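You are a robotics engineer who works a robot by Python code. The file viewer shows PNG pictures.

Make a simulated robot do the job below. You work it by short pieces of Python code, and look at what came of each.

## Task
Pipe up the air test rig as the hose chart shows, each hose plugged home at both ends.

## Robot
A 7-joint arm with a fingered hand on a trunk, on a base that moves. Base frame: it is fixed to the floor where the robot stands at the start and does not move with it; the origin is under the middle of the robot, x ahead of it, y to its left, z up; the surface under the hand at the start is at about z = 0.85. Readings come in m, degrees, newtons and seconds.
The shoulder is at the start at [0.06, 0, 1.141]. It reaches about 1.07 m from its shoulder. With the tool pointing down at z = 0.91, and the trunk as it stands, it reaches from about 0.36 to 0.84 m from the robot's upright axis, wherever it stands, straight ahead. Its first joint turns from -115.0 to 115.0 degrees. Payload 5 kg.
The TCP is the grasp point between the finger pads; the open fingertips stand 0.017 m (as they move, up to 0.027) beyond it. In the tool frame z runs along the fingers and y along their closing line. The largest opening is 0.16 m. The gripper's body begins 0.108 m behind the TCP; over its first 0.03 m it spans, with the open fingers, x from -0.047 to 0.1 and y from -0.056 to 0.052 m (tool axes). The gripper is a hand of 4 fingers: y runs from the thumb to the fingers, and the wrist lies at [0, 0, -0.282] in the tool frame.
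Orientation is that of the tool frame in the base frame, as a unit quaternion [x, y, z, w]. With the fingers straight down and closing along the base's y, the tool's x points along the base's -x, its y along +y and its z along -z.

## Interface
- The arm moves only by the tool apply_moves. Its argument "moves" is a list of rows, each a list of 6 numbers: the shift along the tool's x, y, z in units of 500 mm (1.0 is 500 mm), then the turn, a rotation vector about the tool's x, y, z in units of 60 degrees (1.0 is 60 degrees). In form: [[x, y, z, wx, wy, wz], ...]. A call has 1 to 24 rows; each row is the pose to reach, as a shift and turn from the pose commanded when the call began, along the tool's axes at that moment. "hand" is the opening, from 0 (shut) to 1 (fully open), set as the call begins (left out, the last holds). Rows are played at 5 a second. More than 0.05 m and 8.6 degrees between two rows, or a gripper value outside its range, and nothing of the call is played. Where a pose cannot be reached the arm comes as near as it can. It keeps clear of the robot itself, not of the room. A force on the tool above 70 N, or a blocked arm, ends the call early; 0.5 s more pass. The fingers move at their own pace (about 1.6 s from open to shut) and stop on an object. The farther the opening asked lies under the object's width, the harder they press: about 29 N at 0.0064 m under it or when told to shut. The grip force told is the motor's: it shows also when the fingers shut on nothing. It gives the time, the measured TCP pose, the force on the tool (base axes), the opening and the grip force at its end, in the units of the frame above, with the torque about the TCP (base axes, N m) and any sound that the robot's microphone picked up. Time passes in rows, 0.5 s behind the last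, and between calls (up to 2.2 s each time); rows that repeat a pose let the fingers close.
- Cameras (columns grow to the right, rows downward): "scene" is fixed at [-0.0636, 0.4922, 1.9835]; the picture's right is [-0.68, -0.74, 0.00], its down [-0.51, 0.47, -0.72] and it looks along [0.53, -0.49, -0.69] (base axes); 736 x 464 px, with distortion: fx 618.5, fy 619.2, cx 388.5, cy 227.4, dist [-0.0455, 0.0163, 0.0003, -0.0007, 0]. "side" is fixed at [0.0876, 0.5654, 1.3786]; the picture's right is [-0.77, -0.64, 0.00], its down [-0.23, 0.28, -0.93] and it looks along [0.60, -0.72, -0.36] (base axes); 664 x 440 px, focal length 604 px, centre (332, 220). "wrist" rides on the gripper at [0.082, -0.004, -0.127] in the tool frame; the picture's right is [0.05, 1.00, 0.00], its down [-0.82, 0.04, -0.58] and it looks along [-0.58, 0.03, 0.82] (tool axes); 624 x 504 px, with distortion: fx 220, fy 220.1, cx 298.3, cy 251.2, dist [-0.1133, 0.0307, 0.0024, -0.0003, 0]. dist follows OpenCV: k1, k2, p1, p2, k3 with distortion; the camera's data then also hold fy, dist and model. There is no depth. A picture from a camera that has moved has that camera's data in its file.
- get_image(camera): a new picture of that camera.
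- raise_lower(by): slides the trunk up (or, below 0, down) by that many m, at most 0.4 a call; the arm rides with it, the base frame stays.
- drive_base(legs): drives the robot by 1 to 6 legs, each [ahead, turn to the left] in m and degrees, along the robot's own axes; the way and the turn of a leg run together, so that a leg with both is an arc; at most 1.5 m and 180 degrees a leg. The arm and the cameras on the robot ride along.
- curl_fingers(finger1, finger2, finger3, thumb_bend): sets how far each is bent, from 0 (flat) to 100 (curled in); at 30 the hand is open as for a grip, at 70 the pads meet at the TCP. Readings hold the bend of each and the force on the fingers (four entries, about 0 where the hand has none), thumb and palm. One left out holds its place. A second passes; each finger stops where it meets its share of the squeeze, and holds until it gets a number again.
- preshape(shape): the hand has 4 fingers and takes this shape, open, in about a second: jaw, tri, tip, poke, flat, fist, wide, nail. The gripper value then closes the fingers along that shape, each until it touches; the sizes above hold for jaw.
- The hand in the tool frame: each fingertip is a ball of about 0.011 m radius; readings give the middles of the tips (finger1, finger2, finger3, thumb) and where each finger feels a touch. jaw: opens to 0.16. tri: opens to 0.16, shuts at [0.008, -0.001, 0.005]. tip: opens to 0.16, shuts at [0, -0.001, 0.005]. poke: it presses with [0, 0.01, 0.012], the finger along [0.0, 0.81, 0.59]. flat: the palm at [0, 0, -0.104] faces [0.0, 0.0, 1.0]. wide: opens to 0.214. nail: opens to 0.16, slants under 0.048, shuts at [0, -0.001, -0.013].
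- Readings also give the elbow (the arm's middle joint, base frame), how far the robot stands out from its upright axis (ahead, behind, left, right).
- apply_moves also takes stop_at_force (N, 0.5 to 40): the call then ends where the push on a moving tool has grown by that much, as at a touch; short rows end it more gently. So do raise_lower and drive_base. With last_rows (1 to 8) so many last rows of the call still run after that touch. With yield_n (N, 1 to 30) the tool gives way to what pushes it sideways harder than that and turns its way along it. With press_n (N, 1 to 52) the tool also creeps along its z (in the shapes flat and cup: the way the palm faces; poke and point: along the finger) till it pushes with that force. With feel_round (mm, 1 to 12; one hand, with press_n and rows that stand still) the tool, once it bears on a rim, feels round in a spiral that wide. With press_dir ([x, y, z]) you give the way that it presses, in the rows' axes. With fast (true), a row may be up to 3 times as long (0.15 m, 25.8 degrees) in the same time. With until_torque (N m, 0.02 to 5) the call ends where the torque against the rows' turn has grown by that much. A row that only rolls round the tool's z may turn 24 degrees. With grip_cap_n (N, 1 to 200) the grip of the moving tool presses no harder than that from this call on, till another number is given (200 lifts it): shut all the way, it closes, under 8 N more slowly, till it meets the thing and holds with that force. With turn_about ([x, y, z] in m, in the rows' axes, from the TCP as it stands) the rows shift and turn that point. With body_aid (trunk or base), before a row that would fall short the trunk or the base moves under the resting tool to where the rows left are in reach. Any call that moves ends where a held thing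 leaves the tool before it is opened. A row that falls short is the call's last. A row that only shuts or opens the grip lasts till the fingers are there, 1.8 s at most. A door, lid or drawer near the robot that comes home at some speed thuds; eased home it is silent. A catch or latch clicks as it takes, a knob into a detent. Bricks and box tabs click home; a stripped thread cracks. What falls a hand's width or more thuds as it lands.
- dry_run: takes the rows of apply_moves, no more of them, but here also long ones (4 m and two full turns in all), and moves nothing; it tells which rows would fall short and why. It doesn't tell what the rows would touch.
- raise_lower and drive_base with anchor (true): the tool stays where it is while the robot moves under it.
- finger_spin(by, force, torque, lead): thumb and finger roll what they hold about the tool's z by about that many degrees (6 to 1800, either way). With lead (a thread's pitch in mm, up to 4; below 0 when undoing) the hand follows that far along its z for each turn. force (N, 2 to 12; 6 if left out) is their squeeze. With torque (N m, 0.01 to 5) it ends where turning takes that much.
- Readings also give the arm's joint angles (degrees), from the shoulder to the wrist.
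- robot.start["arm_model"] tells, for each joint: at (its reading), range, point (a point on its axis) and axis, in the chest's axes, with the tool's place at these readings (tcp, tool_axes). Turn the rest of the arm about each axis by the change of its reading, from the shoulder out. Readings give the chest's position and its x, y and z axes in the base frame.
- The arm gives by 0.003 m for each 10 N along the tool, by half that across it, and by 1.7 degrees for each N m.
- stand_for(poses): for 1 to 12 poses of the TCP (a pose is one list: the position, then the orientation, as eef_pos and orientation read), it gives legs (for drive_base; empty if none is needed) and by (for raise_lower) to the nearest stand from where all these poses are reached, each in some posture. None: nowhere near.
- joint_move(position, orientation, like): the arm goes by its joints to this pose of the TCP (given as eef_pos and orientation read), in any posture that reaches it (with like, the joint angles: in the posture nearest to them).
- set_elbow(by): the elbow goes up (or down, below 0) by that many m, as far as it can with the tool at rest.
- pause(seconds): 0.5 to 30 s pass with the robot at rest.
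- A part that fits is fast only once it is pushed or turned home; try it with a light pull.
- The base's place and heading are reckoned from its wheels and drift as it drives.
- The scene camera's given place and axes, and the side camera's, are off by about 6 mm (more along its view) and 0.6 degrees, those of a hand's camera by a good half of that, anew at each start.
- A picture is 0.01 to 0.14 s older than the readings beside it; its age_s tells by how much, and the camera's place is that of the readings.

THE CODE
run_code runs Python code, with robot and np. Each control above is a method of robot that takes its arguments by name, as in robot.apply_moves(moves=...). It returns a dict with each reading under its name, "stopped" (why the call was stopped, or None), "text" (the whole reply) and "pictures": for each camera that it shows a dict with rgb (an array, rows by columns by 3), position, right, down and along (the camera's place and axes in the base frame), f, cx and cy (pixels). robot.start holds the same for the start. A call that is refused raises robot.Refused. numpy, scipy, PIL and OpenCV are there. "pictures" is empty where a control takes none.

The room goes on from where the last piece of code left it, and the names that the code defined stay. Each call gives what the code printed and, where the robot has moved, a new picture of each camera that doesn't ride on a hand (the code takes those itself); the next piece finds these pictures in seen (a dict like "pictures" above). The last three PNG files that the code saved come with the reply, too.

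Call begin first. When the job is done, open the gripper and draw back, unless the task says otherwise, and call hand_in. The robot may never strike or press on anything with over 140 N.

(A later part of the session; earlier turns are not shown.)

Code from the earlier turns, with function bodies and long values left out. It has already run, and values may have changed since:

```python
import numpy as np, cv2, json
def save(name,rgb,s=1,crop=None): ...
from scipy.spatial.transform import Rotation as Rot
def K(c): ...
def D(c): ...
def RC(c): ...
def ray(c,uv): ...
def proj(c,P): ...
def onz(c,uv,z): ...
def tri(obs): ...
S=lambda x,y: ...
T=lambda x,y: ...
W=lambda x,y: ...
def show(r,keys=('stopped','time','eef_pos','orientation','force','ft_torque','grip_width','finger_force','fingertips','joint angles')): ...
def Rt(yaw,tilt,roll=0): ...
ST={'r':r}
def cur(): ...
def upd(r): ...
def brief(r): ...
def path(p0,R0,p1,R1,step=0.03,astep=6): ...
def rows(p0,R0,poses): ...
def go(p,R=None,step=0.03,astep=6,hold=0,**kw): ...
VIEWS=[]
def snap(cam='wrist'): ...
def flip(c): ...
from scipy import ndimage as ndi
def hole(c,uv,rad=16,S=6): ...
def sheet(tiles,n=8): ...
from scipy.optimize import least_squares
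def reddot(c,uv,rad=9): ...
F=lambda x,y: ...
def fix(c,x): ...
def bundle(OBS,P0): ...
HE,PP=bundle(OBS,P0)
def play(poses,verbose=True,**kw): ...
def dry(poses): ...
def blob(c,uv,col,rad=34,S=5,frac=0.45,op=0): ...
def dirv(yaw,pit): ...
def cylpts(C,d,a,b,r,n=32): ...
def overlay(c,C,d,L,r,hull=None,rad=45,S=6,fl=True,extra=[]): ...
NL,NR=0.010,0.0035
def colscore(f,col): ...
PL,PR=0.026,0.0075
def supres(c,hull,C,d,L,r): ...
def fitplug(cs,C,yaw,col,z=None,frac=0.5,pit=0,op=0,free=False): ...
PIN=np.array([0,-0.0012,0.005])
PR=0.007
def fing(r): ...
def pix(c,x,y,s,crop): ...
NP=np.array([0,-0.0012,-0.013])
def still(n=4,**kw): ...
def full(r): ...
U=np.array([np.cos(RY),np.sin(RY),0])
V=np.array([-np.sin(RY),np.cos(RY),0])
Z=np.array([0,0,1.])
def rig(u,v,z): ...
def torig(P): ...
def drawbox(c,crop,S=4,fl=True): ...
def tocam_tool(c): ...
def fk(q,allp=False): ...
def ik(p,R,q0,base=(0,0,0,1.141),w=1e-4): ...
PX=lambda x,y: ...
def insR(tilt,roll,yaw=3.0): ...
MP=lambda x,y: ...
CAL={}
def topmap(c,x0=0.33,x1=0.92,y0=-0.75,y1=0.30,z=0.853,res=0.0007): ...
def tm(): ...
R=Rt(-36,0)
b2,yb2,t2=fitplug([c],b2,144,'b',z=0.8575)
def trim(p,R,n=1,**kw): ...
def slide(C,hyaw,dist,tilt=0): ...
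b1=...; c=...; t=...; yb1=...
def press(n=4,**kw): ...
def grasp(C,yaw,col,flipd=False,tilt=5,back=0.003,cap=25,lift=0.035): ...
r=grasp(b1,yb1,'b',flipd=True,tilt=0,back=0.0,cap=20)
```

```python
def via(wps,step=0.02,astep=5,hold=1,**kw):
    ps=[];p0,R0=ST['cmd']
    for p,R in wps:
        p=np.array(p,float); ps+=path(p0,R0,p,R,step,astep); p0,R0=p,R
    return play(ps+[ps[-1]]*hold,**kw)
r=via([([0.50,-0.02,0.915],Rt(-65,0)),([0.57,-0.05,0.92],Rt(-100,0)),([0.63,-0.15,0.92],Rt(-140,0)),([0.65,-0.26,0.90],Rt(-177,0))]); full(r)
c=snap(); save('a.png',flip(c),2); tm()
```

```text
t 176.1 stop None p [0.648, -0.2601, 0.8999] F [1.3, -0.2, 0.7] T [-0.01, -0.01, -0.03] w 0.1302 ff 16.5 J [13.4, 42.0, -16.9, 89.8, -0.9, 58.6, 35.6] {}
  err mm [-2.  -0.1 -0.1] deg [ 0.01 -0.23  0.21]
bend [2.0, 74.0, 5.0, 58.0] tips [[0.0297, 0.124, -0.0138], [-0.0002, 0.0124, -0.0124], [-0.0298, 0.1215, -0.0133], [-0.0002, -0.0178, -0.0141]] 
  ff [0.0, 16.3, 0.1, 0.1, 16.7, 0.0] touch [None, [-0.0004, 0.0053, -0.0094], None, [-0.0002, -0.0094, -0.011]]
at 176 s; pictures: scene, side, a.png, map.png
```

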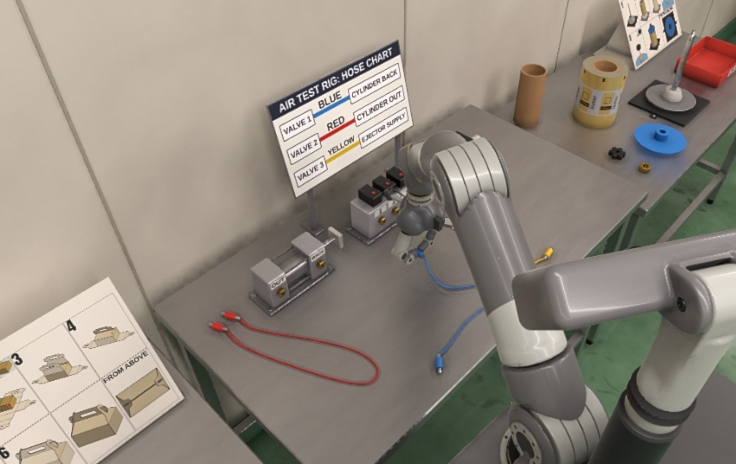

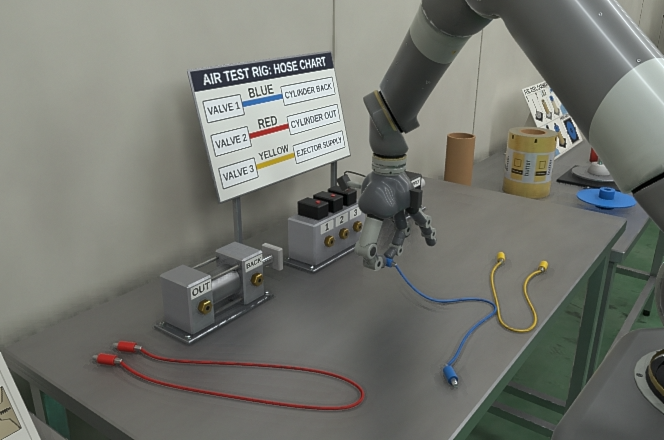

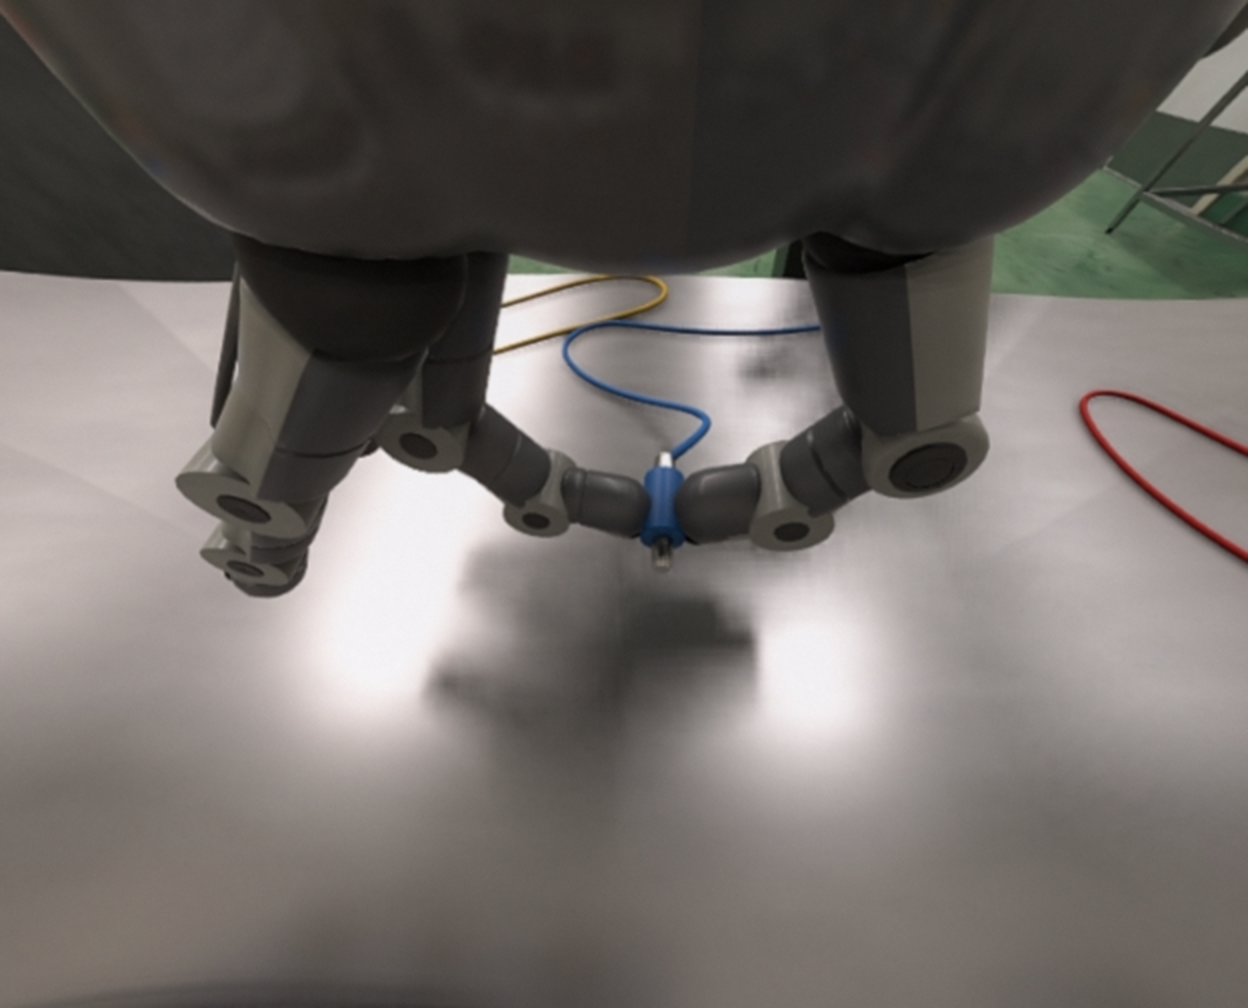

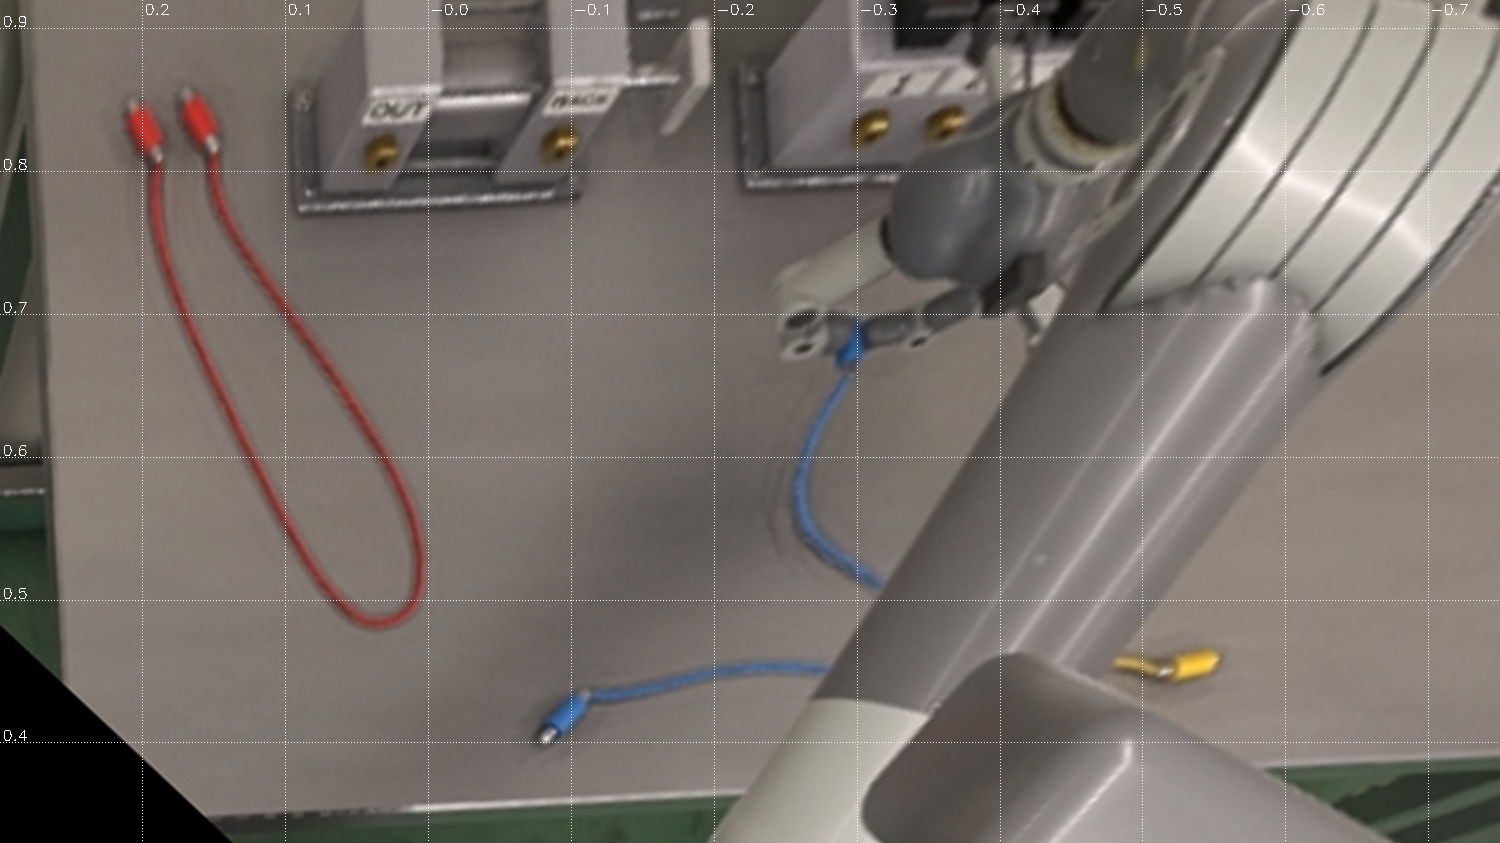

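```python
def putdown(p,R,up=0.06):
    p=np.array([p[0],p[1],0.862]); r=go(p,R,step=0.015,astep=5,hold=1,verbose=False)
    if r.get('bad'): return r
    trim(p,R,verbose=False); p[2]=0.852; r=go(p,R,step=0.004,hold=1)
    r=upd(robot.apply_moves(moves=[[0]*6]*4,hand=0.165)); brief(r)
    return go(p+[0,0,up],step=0.012,hold=1)
r=putdown([0.665,-0.245],Rt(-177,0))
r=via([([0.63,-0.24,0.93],Rt(-90,0)),([0.65,-0.245,0.90],Rt(3,5))],astep=7,hold=3)
c=snap(); save('a.png',flip(c),2)
```

```text
t 179.3 stop None p [0.6634, -0.247, 0.8512] F [-0.3, 0.5, 0.7] T [0.02, -0.02, 0.0] w 0.1302 ff 16.8 J [12.8, 47.6, -15.7, 87.7, 1.5, 55.0, 37.6] {}
  err mm [-1.6 -2.  -0.8] deg [0.34 0.01 0.21]
t 181.1 stop None p [0.6635, -0.2471, 0.8511] F [-0.19, 0.03, 0.09] T [0.01, -0.03, 0.01] w 0.0263 ff 0.0 J [12.8, 47.6, -15.7, 87.7, 1.5, 55.0, 37.6] {}
t 182.6 stop None p [0.6643, -0.2466, 0.912] F [-0.1, 0.5, -0.1] T [-0.01, 0.01, -0.01] w 0.0263 ff 0.1 J [11.8, 42.4, -17.3, 87.1, -1.9, 61.9, 36.5] {}
  err mm [-0.7 -1.6  0. ] deg [0.34 0.01 0.21]
t 189.2 stop None p [0.6506, -0.2468, 0.8993] F [0.09, 0.0, 0.16] T [-0.03, 0.0, 0.03] w 0.0264 ff 0.2 J [43.3, 40.6, 24.5, 95.3, -32.8, 51.3, -117.5] {}
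  err mm [ 0.6 -1.8 -0.7] deg [ 0.1   0.19 -0.24]
at 189 s; pictures: scene, side, a.png
```

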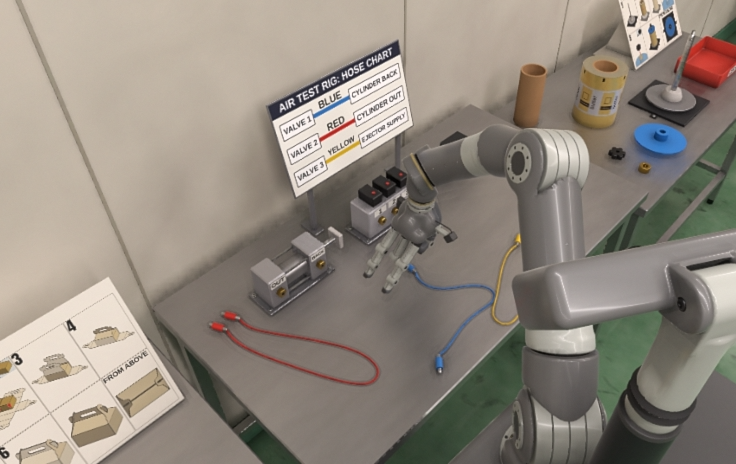

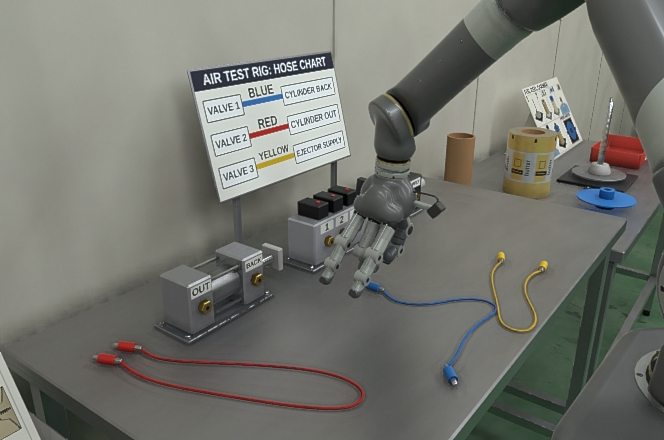

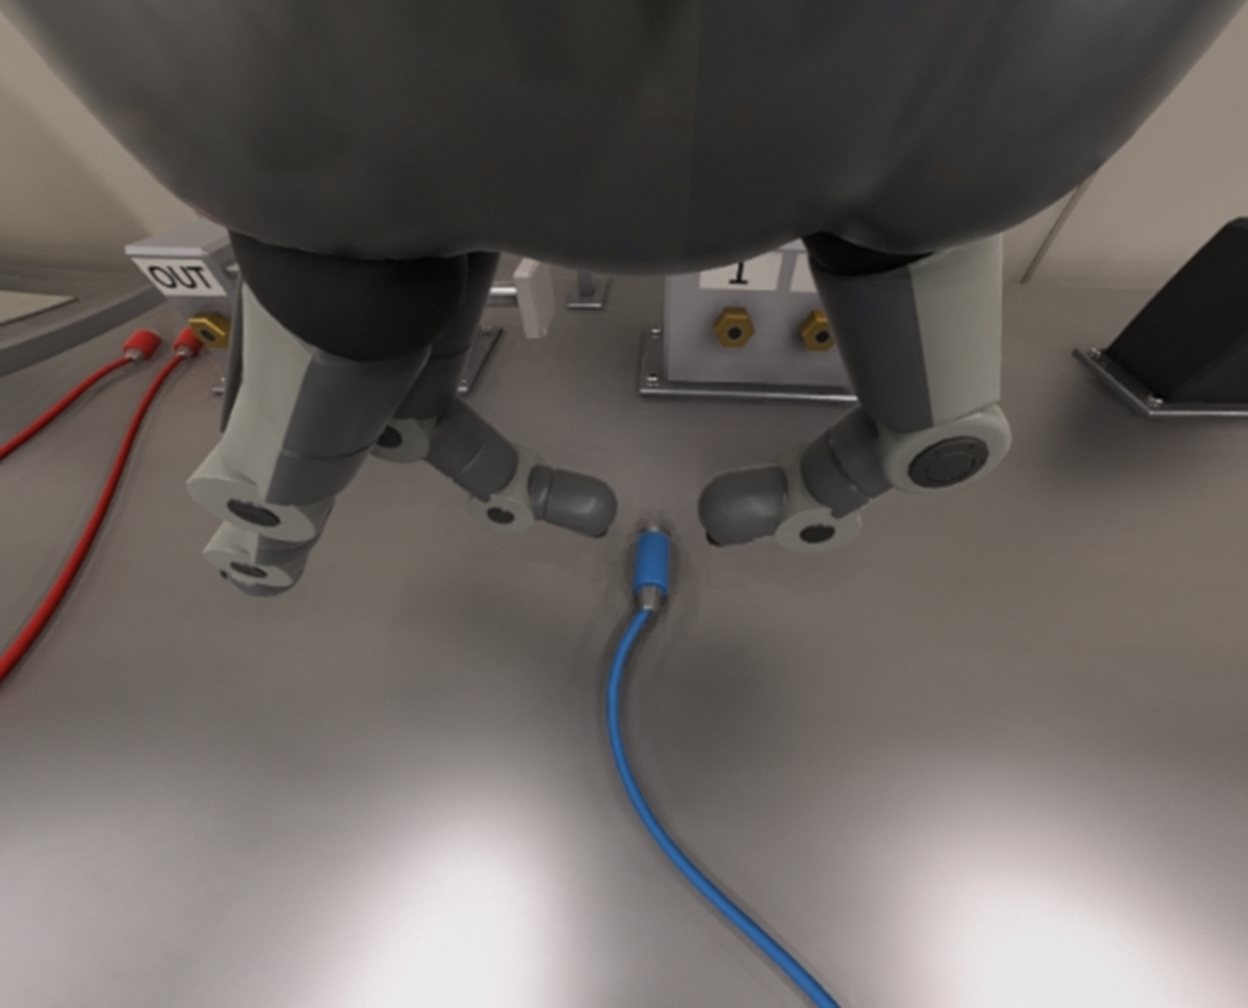

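```python
def hole(c,uv,rad=14,S=6):
    x0,y0=int(round(uv[0]))-rad,int(round(uv[1]))-rad
    H,Wd=c['rgb'].shape[:2]
    if x0<0 or y0<0 or x0+2*rad>=Wd or y0+2*rad>=H: return None,None
    cr=cv2.resize(c['rgb'][y0:y0+2*rad,x0:x0+2*rad],None,fx=S,fy=S,interpolation=cv2.INTER_CUBIC)
    f=cr.astype(float); sat=((f[...,0]+f[...,1])/2-f[...,2])/(f.mean(2)+15)
    best=None
    for th in [0.5,0.45,0.4,0.35,0.3]:
        m=sat>th; h=ndi.binary_fill_holes(m)&~m; l,n=ndi.label(h)
        cand=[(np.sum(l==i),i) for i in range(1,n+1) if f.mean(2)[l==i].min()<40]
        if cand and max(cand)[0]>S*S*3:
            cy,cx=ndi.center_of_mass(l==max(cand)[1]); best=(cx,cy); break
    if best is None: return None,cr
    cv2.circle(cr,(int(best[0]),int(best[1])),2,(0,255,0),-1)
    return np.array([x0+(best[0]+.5)/S-.5,y0+(best[1]+.5)/S-.5]),cr
def onplane(c,uv,P,n):
    o,d=ray(c,uv); return o+d*((P-o)@n)/(d@n)
def portcheck(c,keys):
    cf=fix(c,HE); out={}
    for k in keys:
        uv=proj(cf,PP[k])[0]; h,cr=hole(cf,uv)
        if h is not None:
            e=onplane(cf,h,PP[k],U)-PP[k]; print(k,'px',np.round(h-uv,2),'dv,dz mm',np.round([e@V*1e3,e[2]*1e3],2)); out[k]=h
    return out
portcheck(c,['v1','v2','out'])
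C,yaw,t=fitplug([c],onz(fix(c,HE),PX(652,562),0.857),3,'b',z=0.8575)
r=grasp(C,yaw,'b',tilt=6,back=0.003,cap=25)
```

```text
v1 px [0.33 0.17] dv,dz mm [0.41 0.18]
out px [2.35 0.2 ] dv,dz mm [3.08 0.3 ]
plug [ 0.6603 -0.2429  0.8575  1.9651  0.026   0.007 ] rms 0.19025251473681007
plug [ 0.6602 -0.2425  0.8575  1.8673  0.026   0.007 ] rms 0.20000847005848899
t 192.5 stop None p [0.6574, -0.241, 0.8537] F [-0.15, 0.3, 0.12] T [0.0, 0.05, 0.0] w 0.0264 ff 0.1 J [41.8, 44.5, 23.0, 96.3, -32.7, 44.0, -112.4] {}
  err mm [-1.1  0.4 -0.9] deg [ 0.25 -0.19 -0.02]
t 194.4 stop None p [0.6583, -0.2415, 0.8487] F [0.03, -0.14, 1.01] T [0.0, 0.01, -0.03] w 0.0272 ff 0.1 J [41.5, 45.2, 22.7, 95.9, -32.8, 43.6, -112.2] {}
bend [1.0, 69.0, 2.0, 54.0] tips [[0.0299, 0.1245, -0.0151], [0.0004, 0.0243, -0.0124], [-0.0305, 0.1238, -0.0148], [-0.0002, -0.0266, -0.0137]] 
  ff [0.1, 1.7, 0.0, 0.1, 0.7, 0.0] touch [None, [0.0065, 0.0166, -0.0015], None, [0.0085, -0.0169, -0.0021]]
t 196.5 stop None p [0.6582, -0.2375, 0.8496] F [-0.06, 0.63, 3.86] T [0.74, 0.08, 0.04] w 0.0104 ff 5.6 J [41.9, 45.4, 23.3, 95.7, -32.4, 44.2, -112.9] {}
bend [6.0, 73.0, 14.0, 57.0] tips [[0.0299, 0.1192, -0.0096], [-0.0006, 0.0145, -0.0115], [-0.0298, 0.1097, -0.0041], [-0.0002, -0.0191, -0.0145]] 
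  ff [3.7, 3.2, 3.0, 0.1, 3.2, 0.0] touch [[0.0307, 0.1186, -0.0018], [-0.0001, 0.0051, -0.0096], [-0.0284, 0.1097, 0.0048], [0.0001, -0.0089, -0.011]]
t 200.2 stop None p [0.658, -0.2403, 0.8828] F [-0.24, -0.12, -0.22] T [0.0, 0.0, -0.01] w 0.0082 ff 12.3 J [42.0, 41.8, 23.7, 96.1, -32.5, 47.2, -113.8] {}
tips [-0.0004, 0.0131, -0.0126] [0.0003, -0.0189, -0.0144] ff [0.1, 9.4, 0.0, 0.0, 9.7, 0.0] touch [None, [-0.0006, 0.0046, -0.009], None, [0.0002, -0.0093, -0.0113]]
t 201.1 stop None p [0.658, -0.2403, 0.8828] F [0.18, -0.09, -0.19] T [-0.01, -0.01, -0.02] w 0.006 ff 24.9 J [42.0, 41.8, 23.7, 96.1, -32.5, 47.2, -113.8] {}
tips [-0.0001, 0.0125, -0.0121] [0.0003, -0.0189, -0.0144] ff [0.0, 20.4, 0.0, 0.0, 20.8, 0.0] touch [None, [0.0002, 0.0056, -0.0098], None, [-0.0002, -0.0082, -0.0108]]
bend [1.0, 74.0, 0.0, 58.0] tips [[0.0296, 0.126, -0.0162], [-0.0001, 0.0125, -0.0121], [-0.0302, 0.1259, -0.016], [0.0003, -0.0189, -0.0144]] 
  ff [0.1, 20.4, 0.1, 0.1, 20.8, 0.0] touch [None, [-0.0005, 0.004, -0.0102], None, [-0.0005, -0.0092, -0.0116]]
at 203 s; pictures: scene, side, g.png
```

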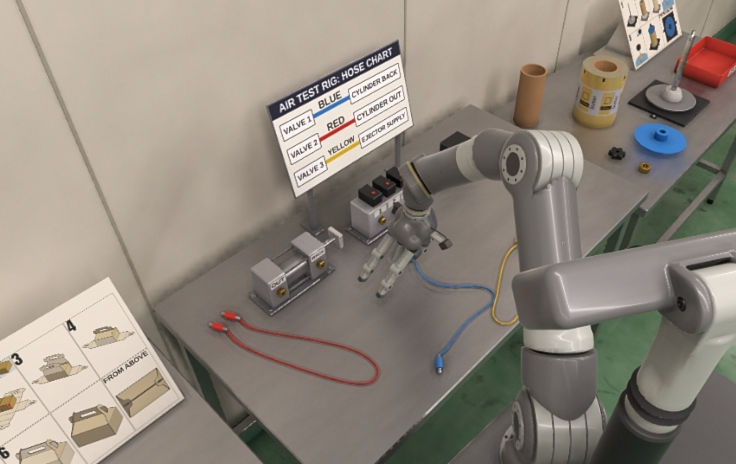

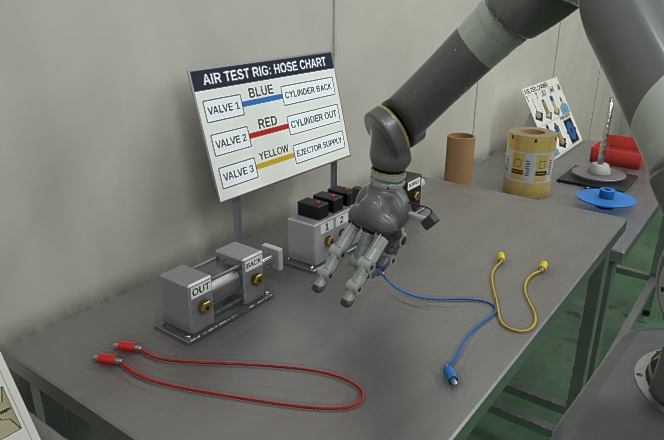

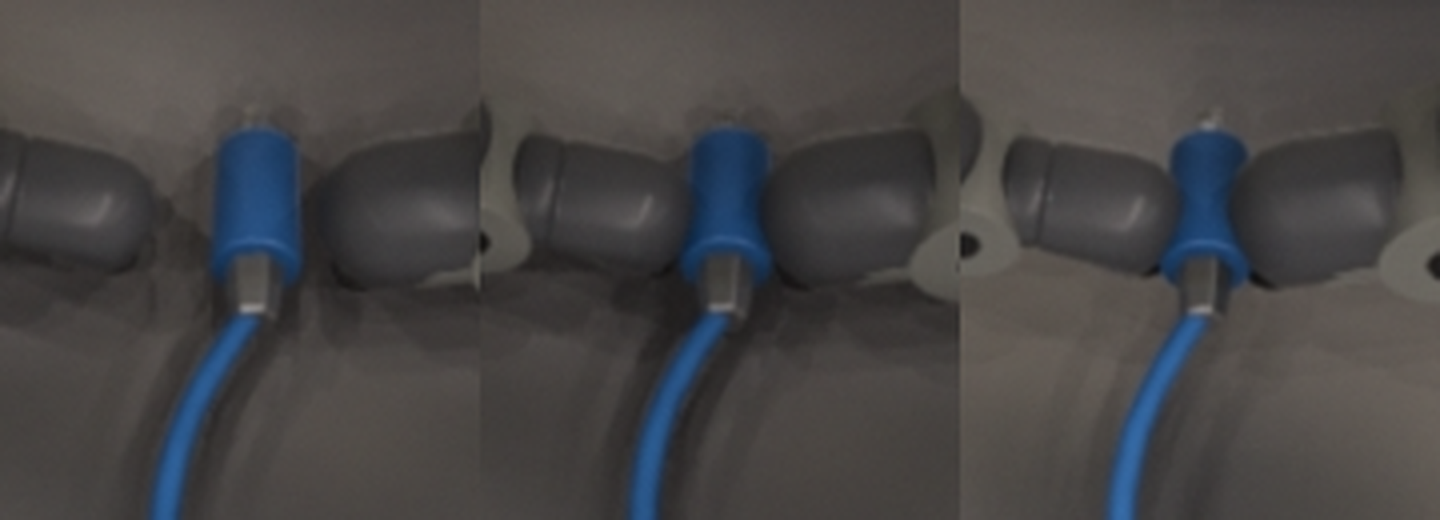

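```python
def tdir(a,b): # plug direction in tool frame: a = lean toward +z (deg), b = toward +y
    a,b=np.radians([a,b]); return np.array([-np.cos(a)*np.cos(b),np.sin(b),np.sin(a)*np.cos(b)])
def inhand(c,col,a0=6,z0=-0.0083,frac=0.5,sa=3.0):
    ct=tocam_tool(c); C0=np.array([-0.003,-0.002,z0])
    h=blob(ct,proj(ct,C0)[0],col,frac=frac)
    def f(x):
        return np.r_[supres(ct,h,x[:3],tdir(x[3],x[4]),PL,PR)/1.0,(x[2]-z0)/0.0003,(x[3]-a0)/sa]
    s=least_squares(f,np.r_[C0,a0,0],x_scale=[.001]*3+[1,1],loss='soft_l1',f_scale=0.5); x=s.x
    print('in hand',x[:3]*1e3,x[3:],'rms',np.sqrt((s.fun**2).mean()))
    return x[:3],tdir(x[3],x[4]),overlay(ct,x[:3],tdir(x[3],x[4]),PL,PR,h)
ts=[]
for c in VIEWS[-3:]:
    Ct,dt,t=inhand(c,'b'); ts.append(t)
save('t.png',np.hstack(ts))
c=VIEWS[-3]; Cw,yw,_=fitplug([c],C,yaw,'b',z=0.857); print(c['tR'].T@(Cw-c['tp'])*1e3, c['tR'].T@dirv(yw,0))
def inspose(port,gap,roll,Ct,dt,dv=0,dz=0):
    # tool pose with the plug on the port axis, nipple tip 'gap' before the port face
    y0=np.array([0,1.,0]); y0=y0-dt*(y0@dt); y0/=np.linalg.norm(y0)
    Mt=np.array([dt,y0,np.cross(dt,y0)]).T
    yw=Rot.from_rotvec(U*np.radians(roll)).apply(V)
    Mw=np.array([U,yw,np.cross(U,yw)]).T
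    R=Mw@Mt.T
    Cw=PP[port]-U*(gap+NL+PL/2)+V*dv+Z*dz
    return Cw-R@Ct,R
dry([inspose('v1',0.02,20,Ct,tdir(6,0)),inspose('v1',-0.012,20,Ct,tdir(6,0))])
```

```text
in hand [-2.7874 -1.2802 -8.3309] [4.7728 0.4332] rms 0.2655101710908168
in hand [-4.2142 -1.6014 -8.3343] [ 4.2257 -0.6984] rms 0.36838906022380263
in hand [-1.6883 -1.6404 -8.3116] [ 6.3202 -0.0296] rms 0.3789172886142148
plug [ 0.6607 -0.2427  0.857   2.2891  0.026   0.007 ] rms 0.3165134413484043
[-3.2103 -1.2949 -8.0083] [-0.9941  0.0078  0.108 ]
every row is in reach
fingertips at the last pose, as now bent (base frame): [[0.741, -0.162, 0.947], [0.777, -0.267, 0.908], [0.8, -0.16, 0.953], [0.778, -0.296, 0.899]]
at 203 s; pictures: scene, side, t.png
```

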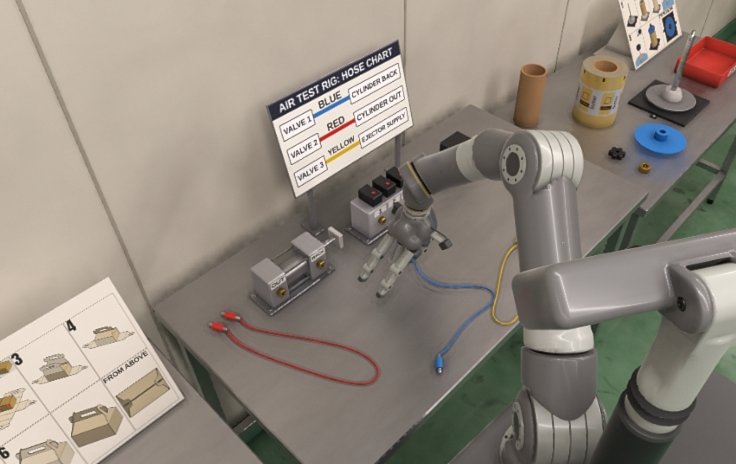

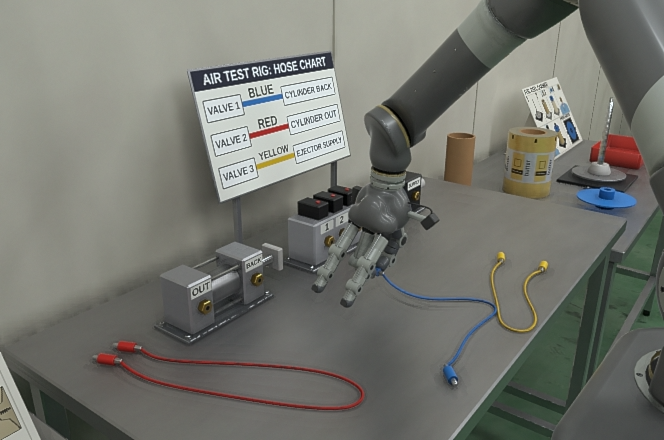

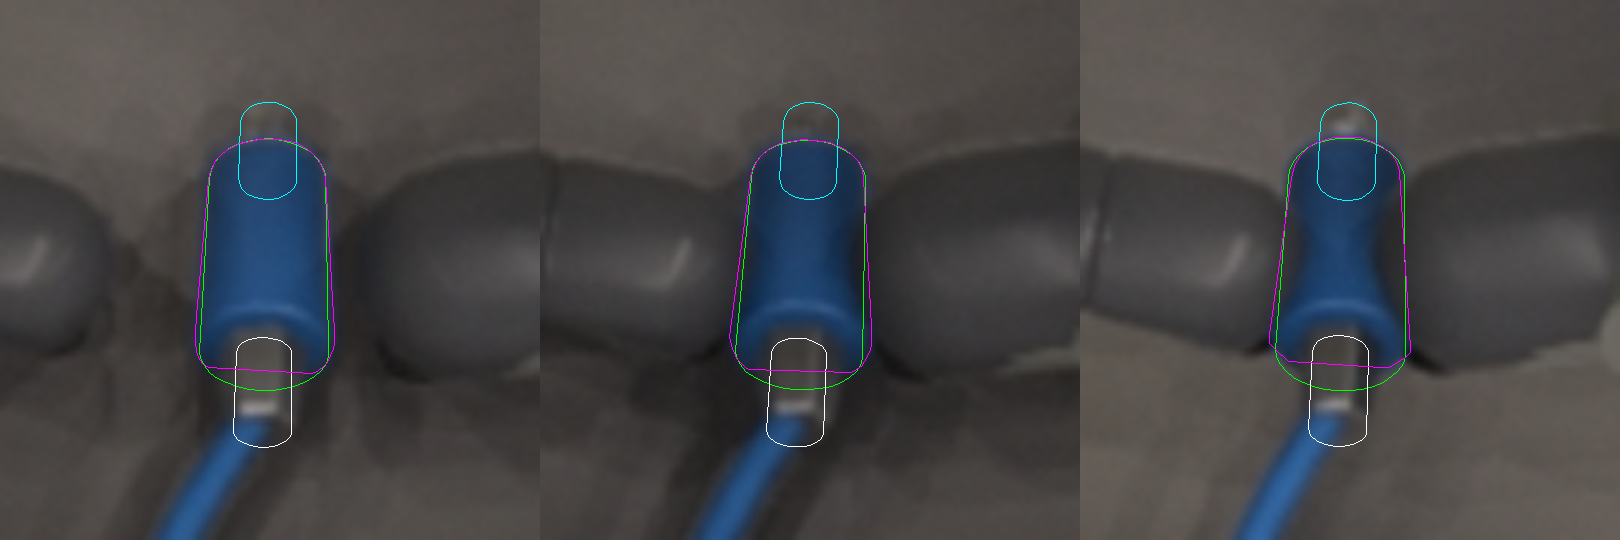

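```python
Ct=np.array([-0.003,-0.0016,-0.0082]); dt=tdir(6,0)
def look(port,keys=None,col=None):
    c=snap(); s=fix(snap('side'),CAL['side']); cf=fix(c,HE); p,R=cur()
    Cw=p+R@Ct; dw=R@dt; tip=Cw+dw*(PL/2+NL); e=tip-PP[port]
    print('tip u,v,z mm',np.round([e@U*1e3,e@V*1e3,e[2]*1e3],2),'dir v,z deg',np.round(np.degrees([dw@V,dw[2]]),2))
    portcheck(c,keys or [port])
    a=overlay(cf,Cw,dw,PL,PR,rad=50,S=7,extra=[PP[port]]); b=overlay(s,Cw,dw,PL,PR,rad=35,S=10,fl=False,extra=[PP[port]])
    save('t.png',np.hstack([a,b])); return c
p,R=inspose('v1',0.06,20,Ct,dt); r=go(p,R,step=0.015,astep=4)
p,R=inspose('v1',0.02,20,Ct,dt); r=go(p,R,step=0.008,hold=1); r=trim(p,R); full(r)
c=look('v1',['v1','v2']); save('a.png',flip(c),2)
```

```text
t 204.4 stop None p [0.705, -0.2784, 0.8909] F [0.4, 0.3, -0.2] T [0.01, -0.01, 0.01] w 0.1312 ff 20.7 J [49.8, 58.6, 31.2, 68.0, -28.4, 75.6, -140.4] {}
  err mm [ 0.  -0.2 -1.1] deg [-0.2   0.01 -0.08]
t 205.7 stop None p [0.7445, -0.2751, 0.8919] F [-0.4, 1.0, 0.4] T [0.0, 0.04, 0.01] w 0.1312 ff 20.9 J [44.8, 63.5, 30.1, 56.9, -30.5, 81.6, -141.3] {}
  err mm [-0.4  1.  -0.1] deg [-0.32  0.12 -0.07]
t 206.5 stop None p [0.7458, -0.2778, 0.8916] F [0.17, -0.04, -0.36] T [-0.01, -0.01, 0.0] w 0.1312 ff 21.1 J [45.2, 63.7, 30.3, 56.8, -30.2, 81.4, -141.7] {}
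  err mm [ 0.9 -1.7 -0.4] deg [ 0.16 -0.35 -0.01]
bend [1.0, 74.0, 0.0, 58.0] tips [[0.0296, 0.126, -0.0162], [-0.0001, 0.0125, -0.0121], [-0.0302, 0.1259, -0.016], [0.0003, -0.0189, -0.0144]] 
  ff [0.1, 20.4, 0.0, 0.1, 20.7, 0.0] touch [None, [0.0002, 0.0049, -0.0096], None, [0.0004, -0.0089, -0.0111]]
tip u,v,z mm [-19.24  -1.81  -0.24] dir v,z deg [-0.01  0.35]
v1 px [0.88 0.92] dv,dz mm [0.39 1.1 ]
v2 px [0.41 0.91] dv,dz mm [0.2 0.9]
at 206 s; pictures: scene, side, t.png, a.png
```

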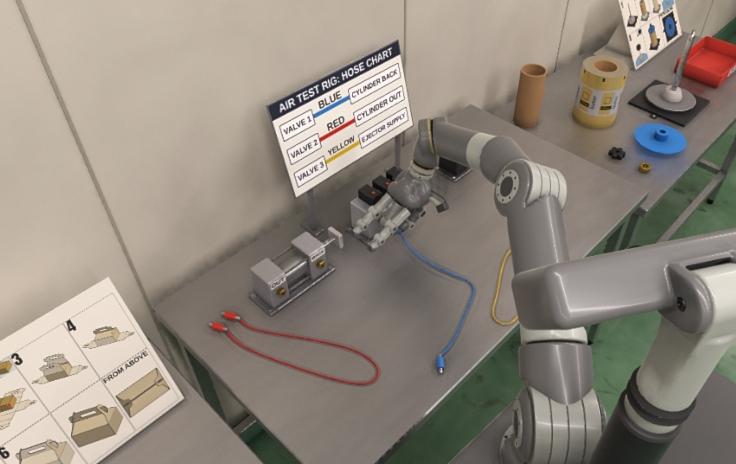

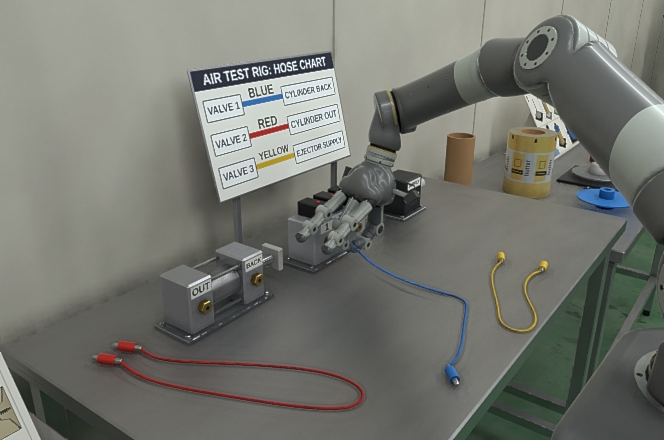

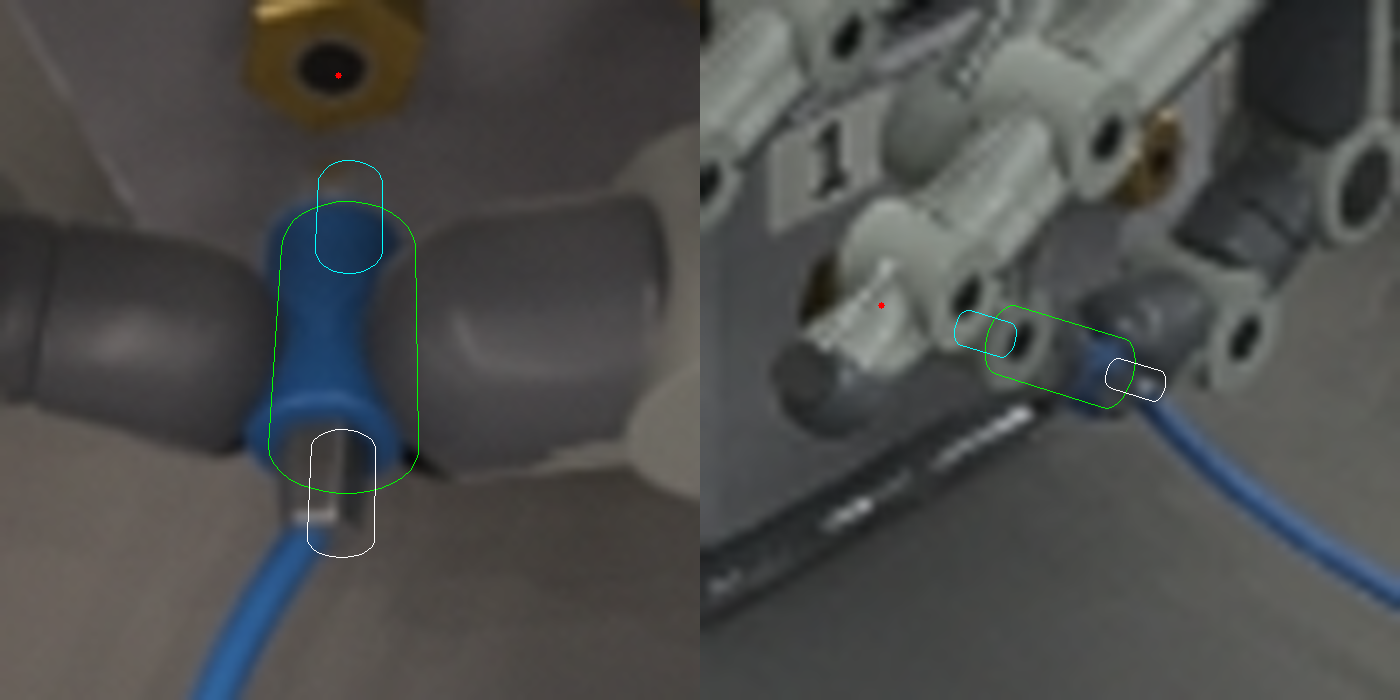

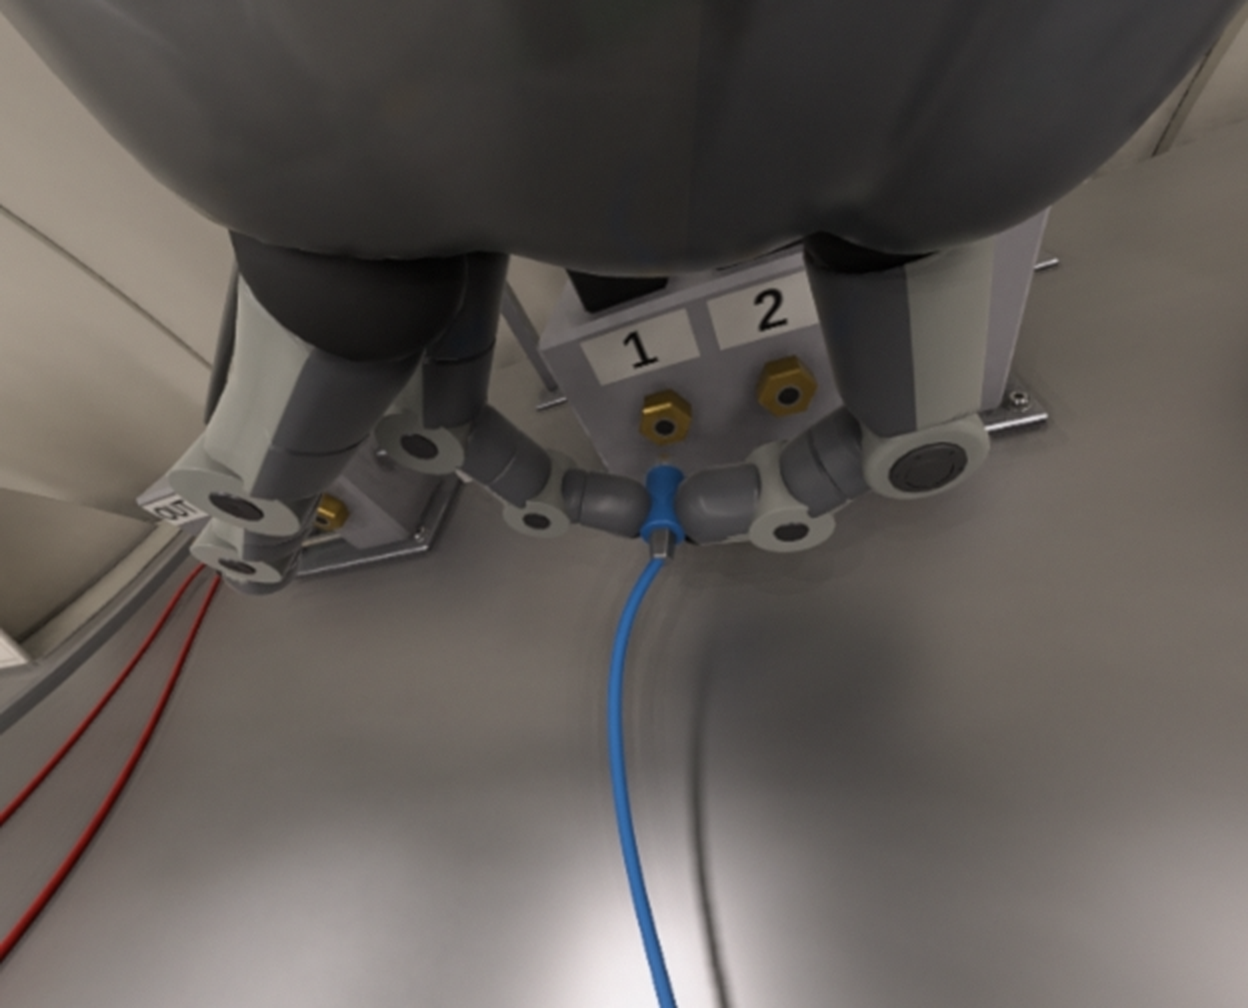

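```python
A=[];RR=[]
for v in VIEWS:
    A.append(v['tR'].T@(v['position']-v['tp'])); RR.append(v['tR'].T@RC(v).T)
A=np.array(A); Rm_=Rot.from_matrix(RR).mean()
for i,(a,Rr) in enumerate(zip(A,RR)): print(i,np.round((a-np.median(A,0))*1e3,2),np.round(np.degrees((Rot.from_matrix(Rr)*Rm_.inv()).as_rotvec()),2))
print(np.median(A,0))
for i in range(3):
    r=upd(robot.pause(seconds=0.5)); c=snap(); print(r['eef_pos'],r['orientation'],c['position'],c['tR'].T@(c['position']-c['tp']),r['chest position'])
```

```text
0 [-0.33  0.89 -0.59] [0.08 0.15 0.05]
1 [ 1.28 -1.3   0.22] [-0.02  0.11  0.1 ]
2 [1.16 0.02 1.2 ] [ 0.14 -0.06 -0.02]
3 [-0.4  -0.78 -0.66] [-0.02  0.03  0.01]
4 [-1.25 -0.41 -1.53] [-0.05  0.15 -0.  ]
5 [-0.57  1.23 -0.62] [ 0.08 -0.08  0.07]
6 [-0.66  0.34  1.34] [-0.13 -0.06 -0.1 ]
7 [-0.   -0.16  0.35] [-0.05 -0.1   0.  ]
8 [ 0.06  0.38 -0.87] [ 0.06 -0.01  0.02]
9 [-0.43 -1.23  0.75] [-0.13 -0.06 -0.03]
10 [-3.25  0.13  1.41] [ 0.06 -0.07  0.01]
11 [-1.74  1.63  0.93] [ 0.03 -0.06 -0.  ]
12 [-0.51  0.32  0.57] [ 0.09 -0.07  0.04]
13 [-0.09  1.02 -0.68] [ 0.01  0.15 -0.05]
14 [-1.18  0.27  0.5 ] [ 0.09  0.18 -0.12]
15 [ 0.59 -0.02  0.05] [ 0.03 -0.21 -0.04]
16 [ 1.07 -0.52 -0.47] [-0.12  0.01 -0.04]
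17 [ 0.   -0.4  -0.87] [-0.    0.03  0.07]
18 [-0.11 -0.52 -0.92] [-0.04  0.02  0.08]
19 [-0.2  -1.62  0.52] [-0.15  0.02 -0.15]
20 [-0.17  0.86 -0.09] [0.1  0.06 0.12]
21 [ 1.31 -0.81 -0.52] [ 0.11 -0.09 -0.04]
22 [-1.06  0.66  0.74] [-0.07  0.13 -0.03]
23 [-0.84  0.22  0.03] [-0.05  0.06 -0.07]
24 [ 0.74 -0.14  0.67] [-0.01  0.02  0.01]
25 [ 0.18  0.97 -0.39] [-0.    0.09  0.1 ]
26 [ 0.59 -0.18 -0.02] [0.04 0.06 0.01]
27 [0.36 0.12 0.4 ] [-0.08  0.02 -0.02]
28 [ 0.87 -1.56 -0.77] [ 0.06 -0.06 -0.03]
29 [0.47 0.35 1.28] [-0.01 -0.01 -0.18]
30 [-0.83  0.49 -0.19] [-0.01  0.07  0.08]
31 [-0.78 -0.47  0.14] [-0.06 -0.06  0.01]
32 [ 1.55 -0.86 -1.03] [ 0.12 -0.05 -0.14]
33 [0.8  1.23 1.02] [ 0.05 -0.02  0.14]
34 [-0.57  0.48  0.56] [-0.05 -0.12 -0.05]
35 [ 0.37 -0.19 -0.67] [-0.12 -0.01  0.05]
36 [ 0.19 -1.73 -0.26] [ 0.04  0.09 -0.08]
37 [ 1.82 -2.89 -1.08] [-0.01  0.01  0.16]
38 [ 0.44 -0.35 -0.63] [-0.04 -0.02 -0.06]
39 [1.55 1.19 1.14] [-0.04 -0.17  0.07]
40 [0.27 0.88 0.02] [-0.09 -0.05 -0.06]
41 [-0.7  -0.5  -1.38] [0.1  0.08 0.02]
42 [-0.03 -0.32  0.67] [ 0.15 -0.    0.1 ]
43 [ 0.02  0.81 -0.19] [-0.09 -0.08  0.03]
[ 0.0823 -0.0032 -0.1276]
[0.7458, -0.2779, 0.8914] [-0.018, 0.983, 0.176, 0.05] [ 0.6523 -0.326   1.0012] [ 0.0823 -0.0023 -0.1278] [0.0409, 0.0001, 1.1402]
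[0.7458, -0.2779, 0.8915] [-0.018, 0.983, 0.176, 0.05] [ 0.6523 -0.3259  1.0012] [ 0.0823 -0.0023 -0.1276] [0.0409, 0.0001, 1.1402]
[0.7458, -0.2779, 0.8915] [-0.018, 0.983, 0.176, 0.05] [ 0.6523 -0.3259  1.0012] [ 0.0823 -0.0023 -0.1276] [0.0409, 0.0001, 1.1402]
at 208 s; pictures: scene, side
```

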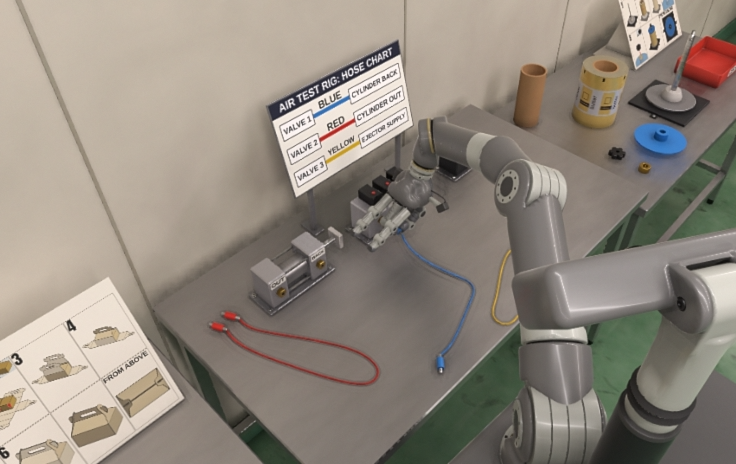

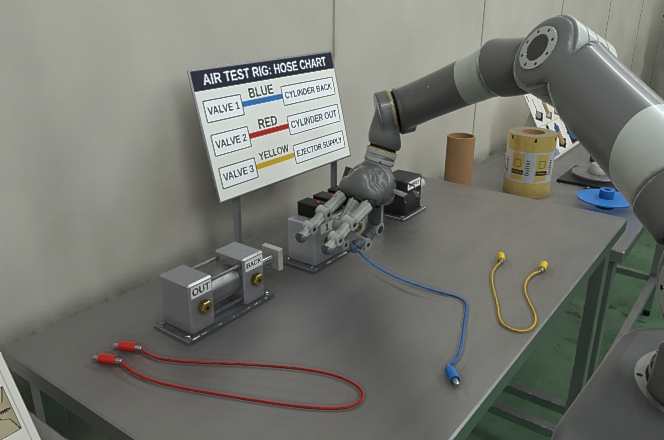

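```python
CPT=np.array([0.0822,-0.0034,-0.1275]); CRT=Rm_.as_matrix()
def tocam_tool(c):
    d=dict(c); d['position']=CPT.copy(); d['right'],d['down'],d['along']=CRT.T
    return fix(d,HE)
def toolpose(c):
    R2=RC(c).T@CRT.T; R=Rot.from_matrix([R2,c['tR']]).mean().as_matrix()
    return (c['position']-R@CPT+c['tp'])/2,R
def align(port,col,apply=True,refit=True,side=True):
    global Ct,dt
    c=snap(); ct=tocam_tool(c); p,R=toolpose(c)
    if refit:
        Ct,d_,_=inhand(c,col,a0=A0,z0=Z0,sa=0.7); dt=d_
    Ht=R.T@(PP[port]-p); uv=proj(ct,Ht)[0]; h,cr=hole(ct,uv)
    if h is not None:
        o,d=ray(ct,h); H2=o+d*((Ht-o)@d); print('hole px off',np.round(h-uv,2)); Ht=H2
    else: print('hole not seen')
    tip=Ct+dt*(PL/2+NL); e=R@(tip-Ht); dw=R@dt
    print('tip-hole u,v,z mm',np.round([e@U*1e3,e@V*1e3,e[2]*1e3],2),'dir v,z deg',np.round(np.degrees([dw@V,dw[2]]),2))
    s=fix(snap('side'),CAL['side'])
    a=overlay(ct,Ct,dt,PL,PR,rad=50,S=7,extra=[Ht,tip+dt*(-(e@U))]); b=overlay(s,p+R@Ct,dw,PL,PR,rad=35,S=10,fl=False,extra=[PP[port]])
    save('t.png',np.hstack([a,b]))
    return np.array([e@U,e@V,e[2]])
A0,Z0=6.0,-0.0082
e=align('v1','b')
go(ST['cmd'][0]-V*e[1]-Z*e[2]+U*(-e[0]-0.010),step=0.004,hold=3)
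e=align('v1','b')
```

```text
in hand [-2.2805 -1.1    -8.236 ] [5.9388 0.0008] rms 0.43707965040430147
hole px off [0.3 0.6]
tip-hole u,v,z mm [-20.3   -1.06  -0.32] dir v,z deg [0.   0.45]
t 209.2 stop None p [0.7558, -0.275, 0.8923] F [0.12, 0.19, -0.51] T [-0.04, -0.01, -0.01] w 0.1312 ff 20.5 J [43.7, 65.1, 29.9, 53.6, -30.8, 83.2, -142.0] {}
  err mm [ 0.7 -0.5 -0. ] deg [ 0.15 -0.37  0.1 ]
in hand [-2.4394 -1.0378 -8.2325] [ 5.9361 -0.8627] rms 0.3562197627907231
hole px off [1.14 0.17]
tip-hole u,v,z mm [-10.05  -0.06   0.5 ] dir v,z deg [-0.81  0.09]
at 209 s; pictures: scene, side, t.png
```

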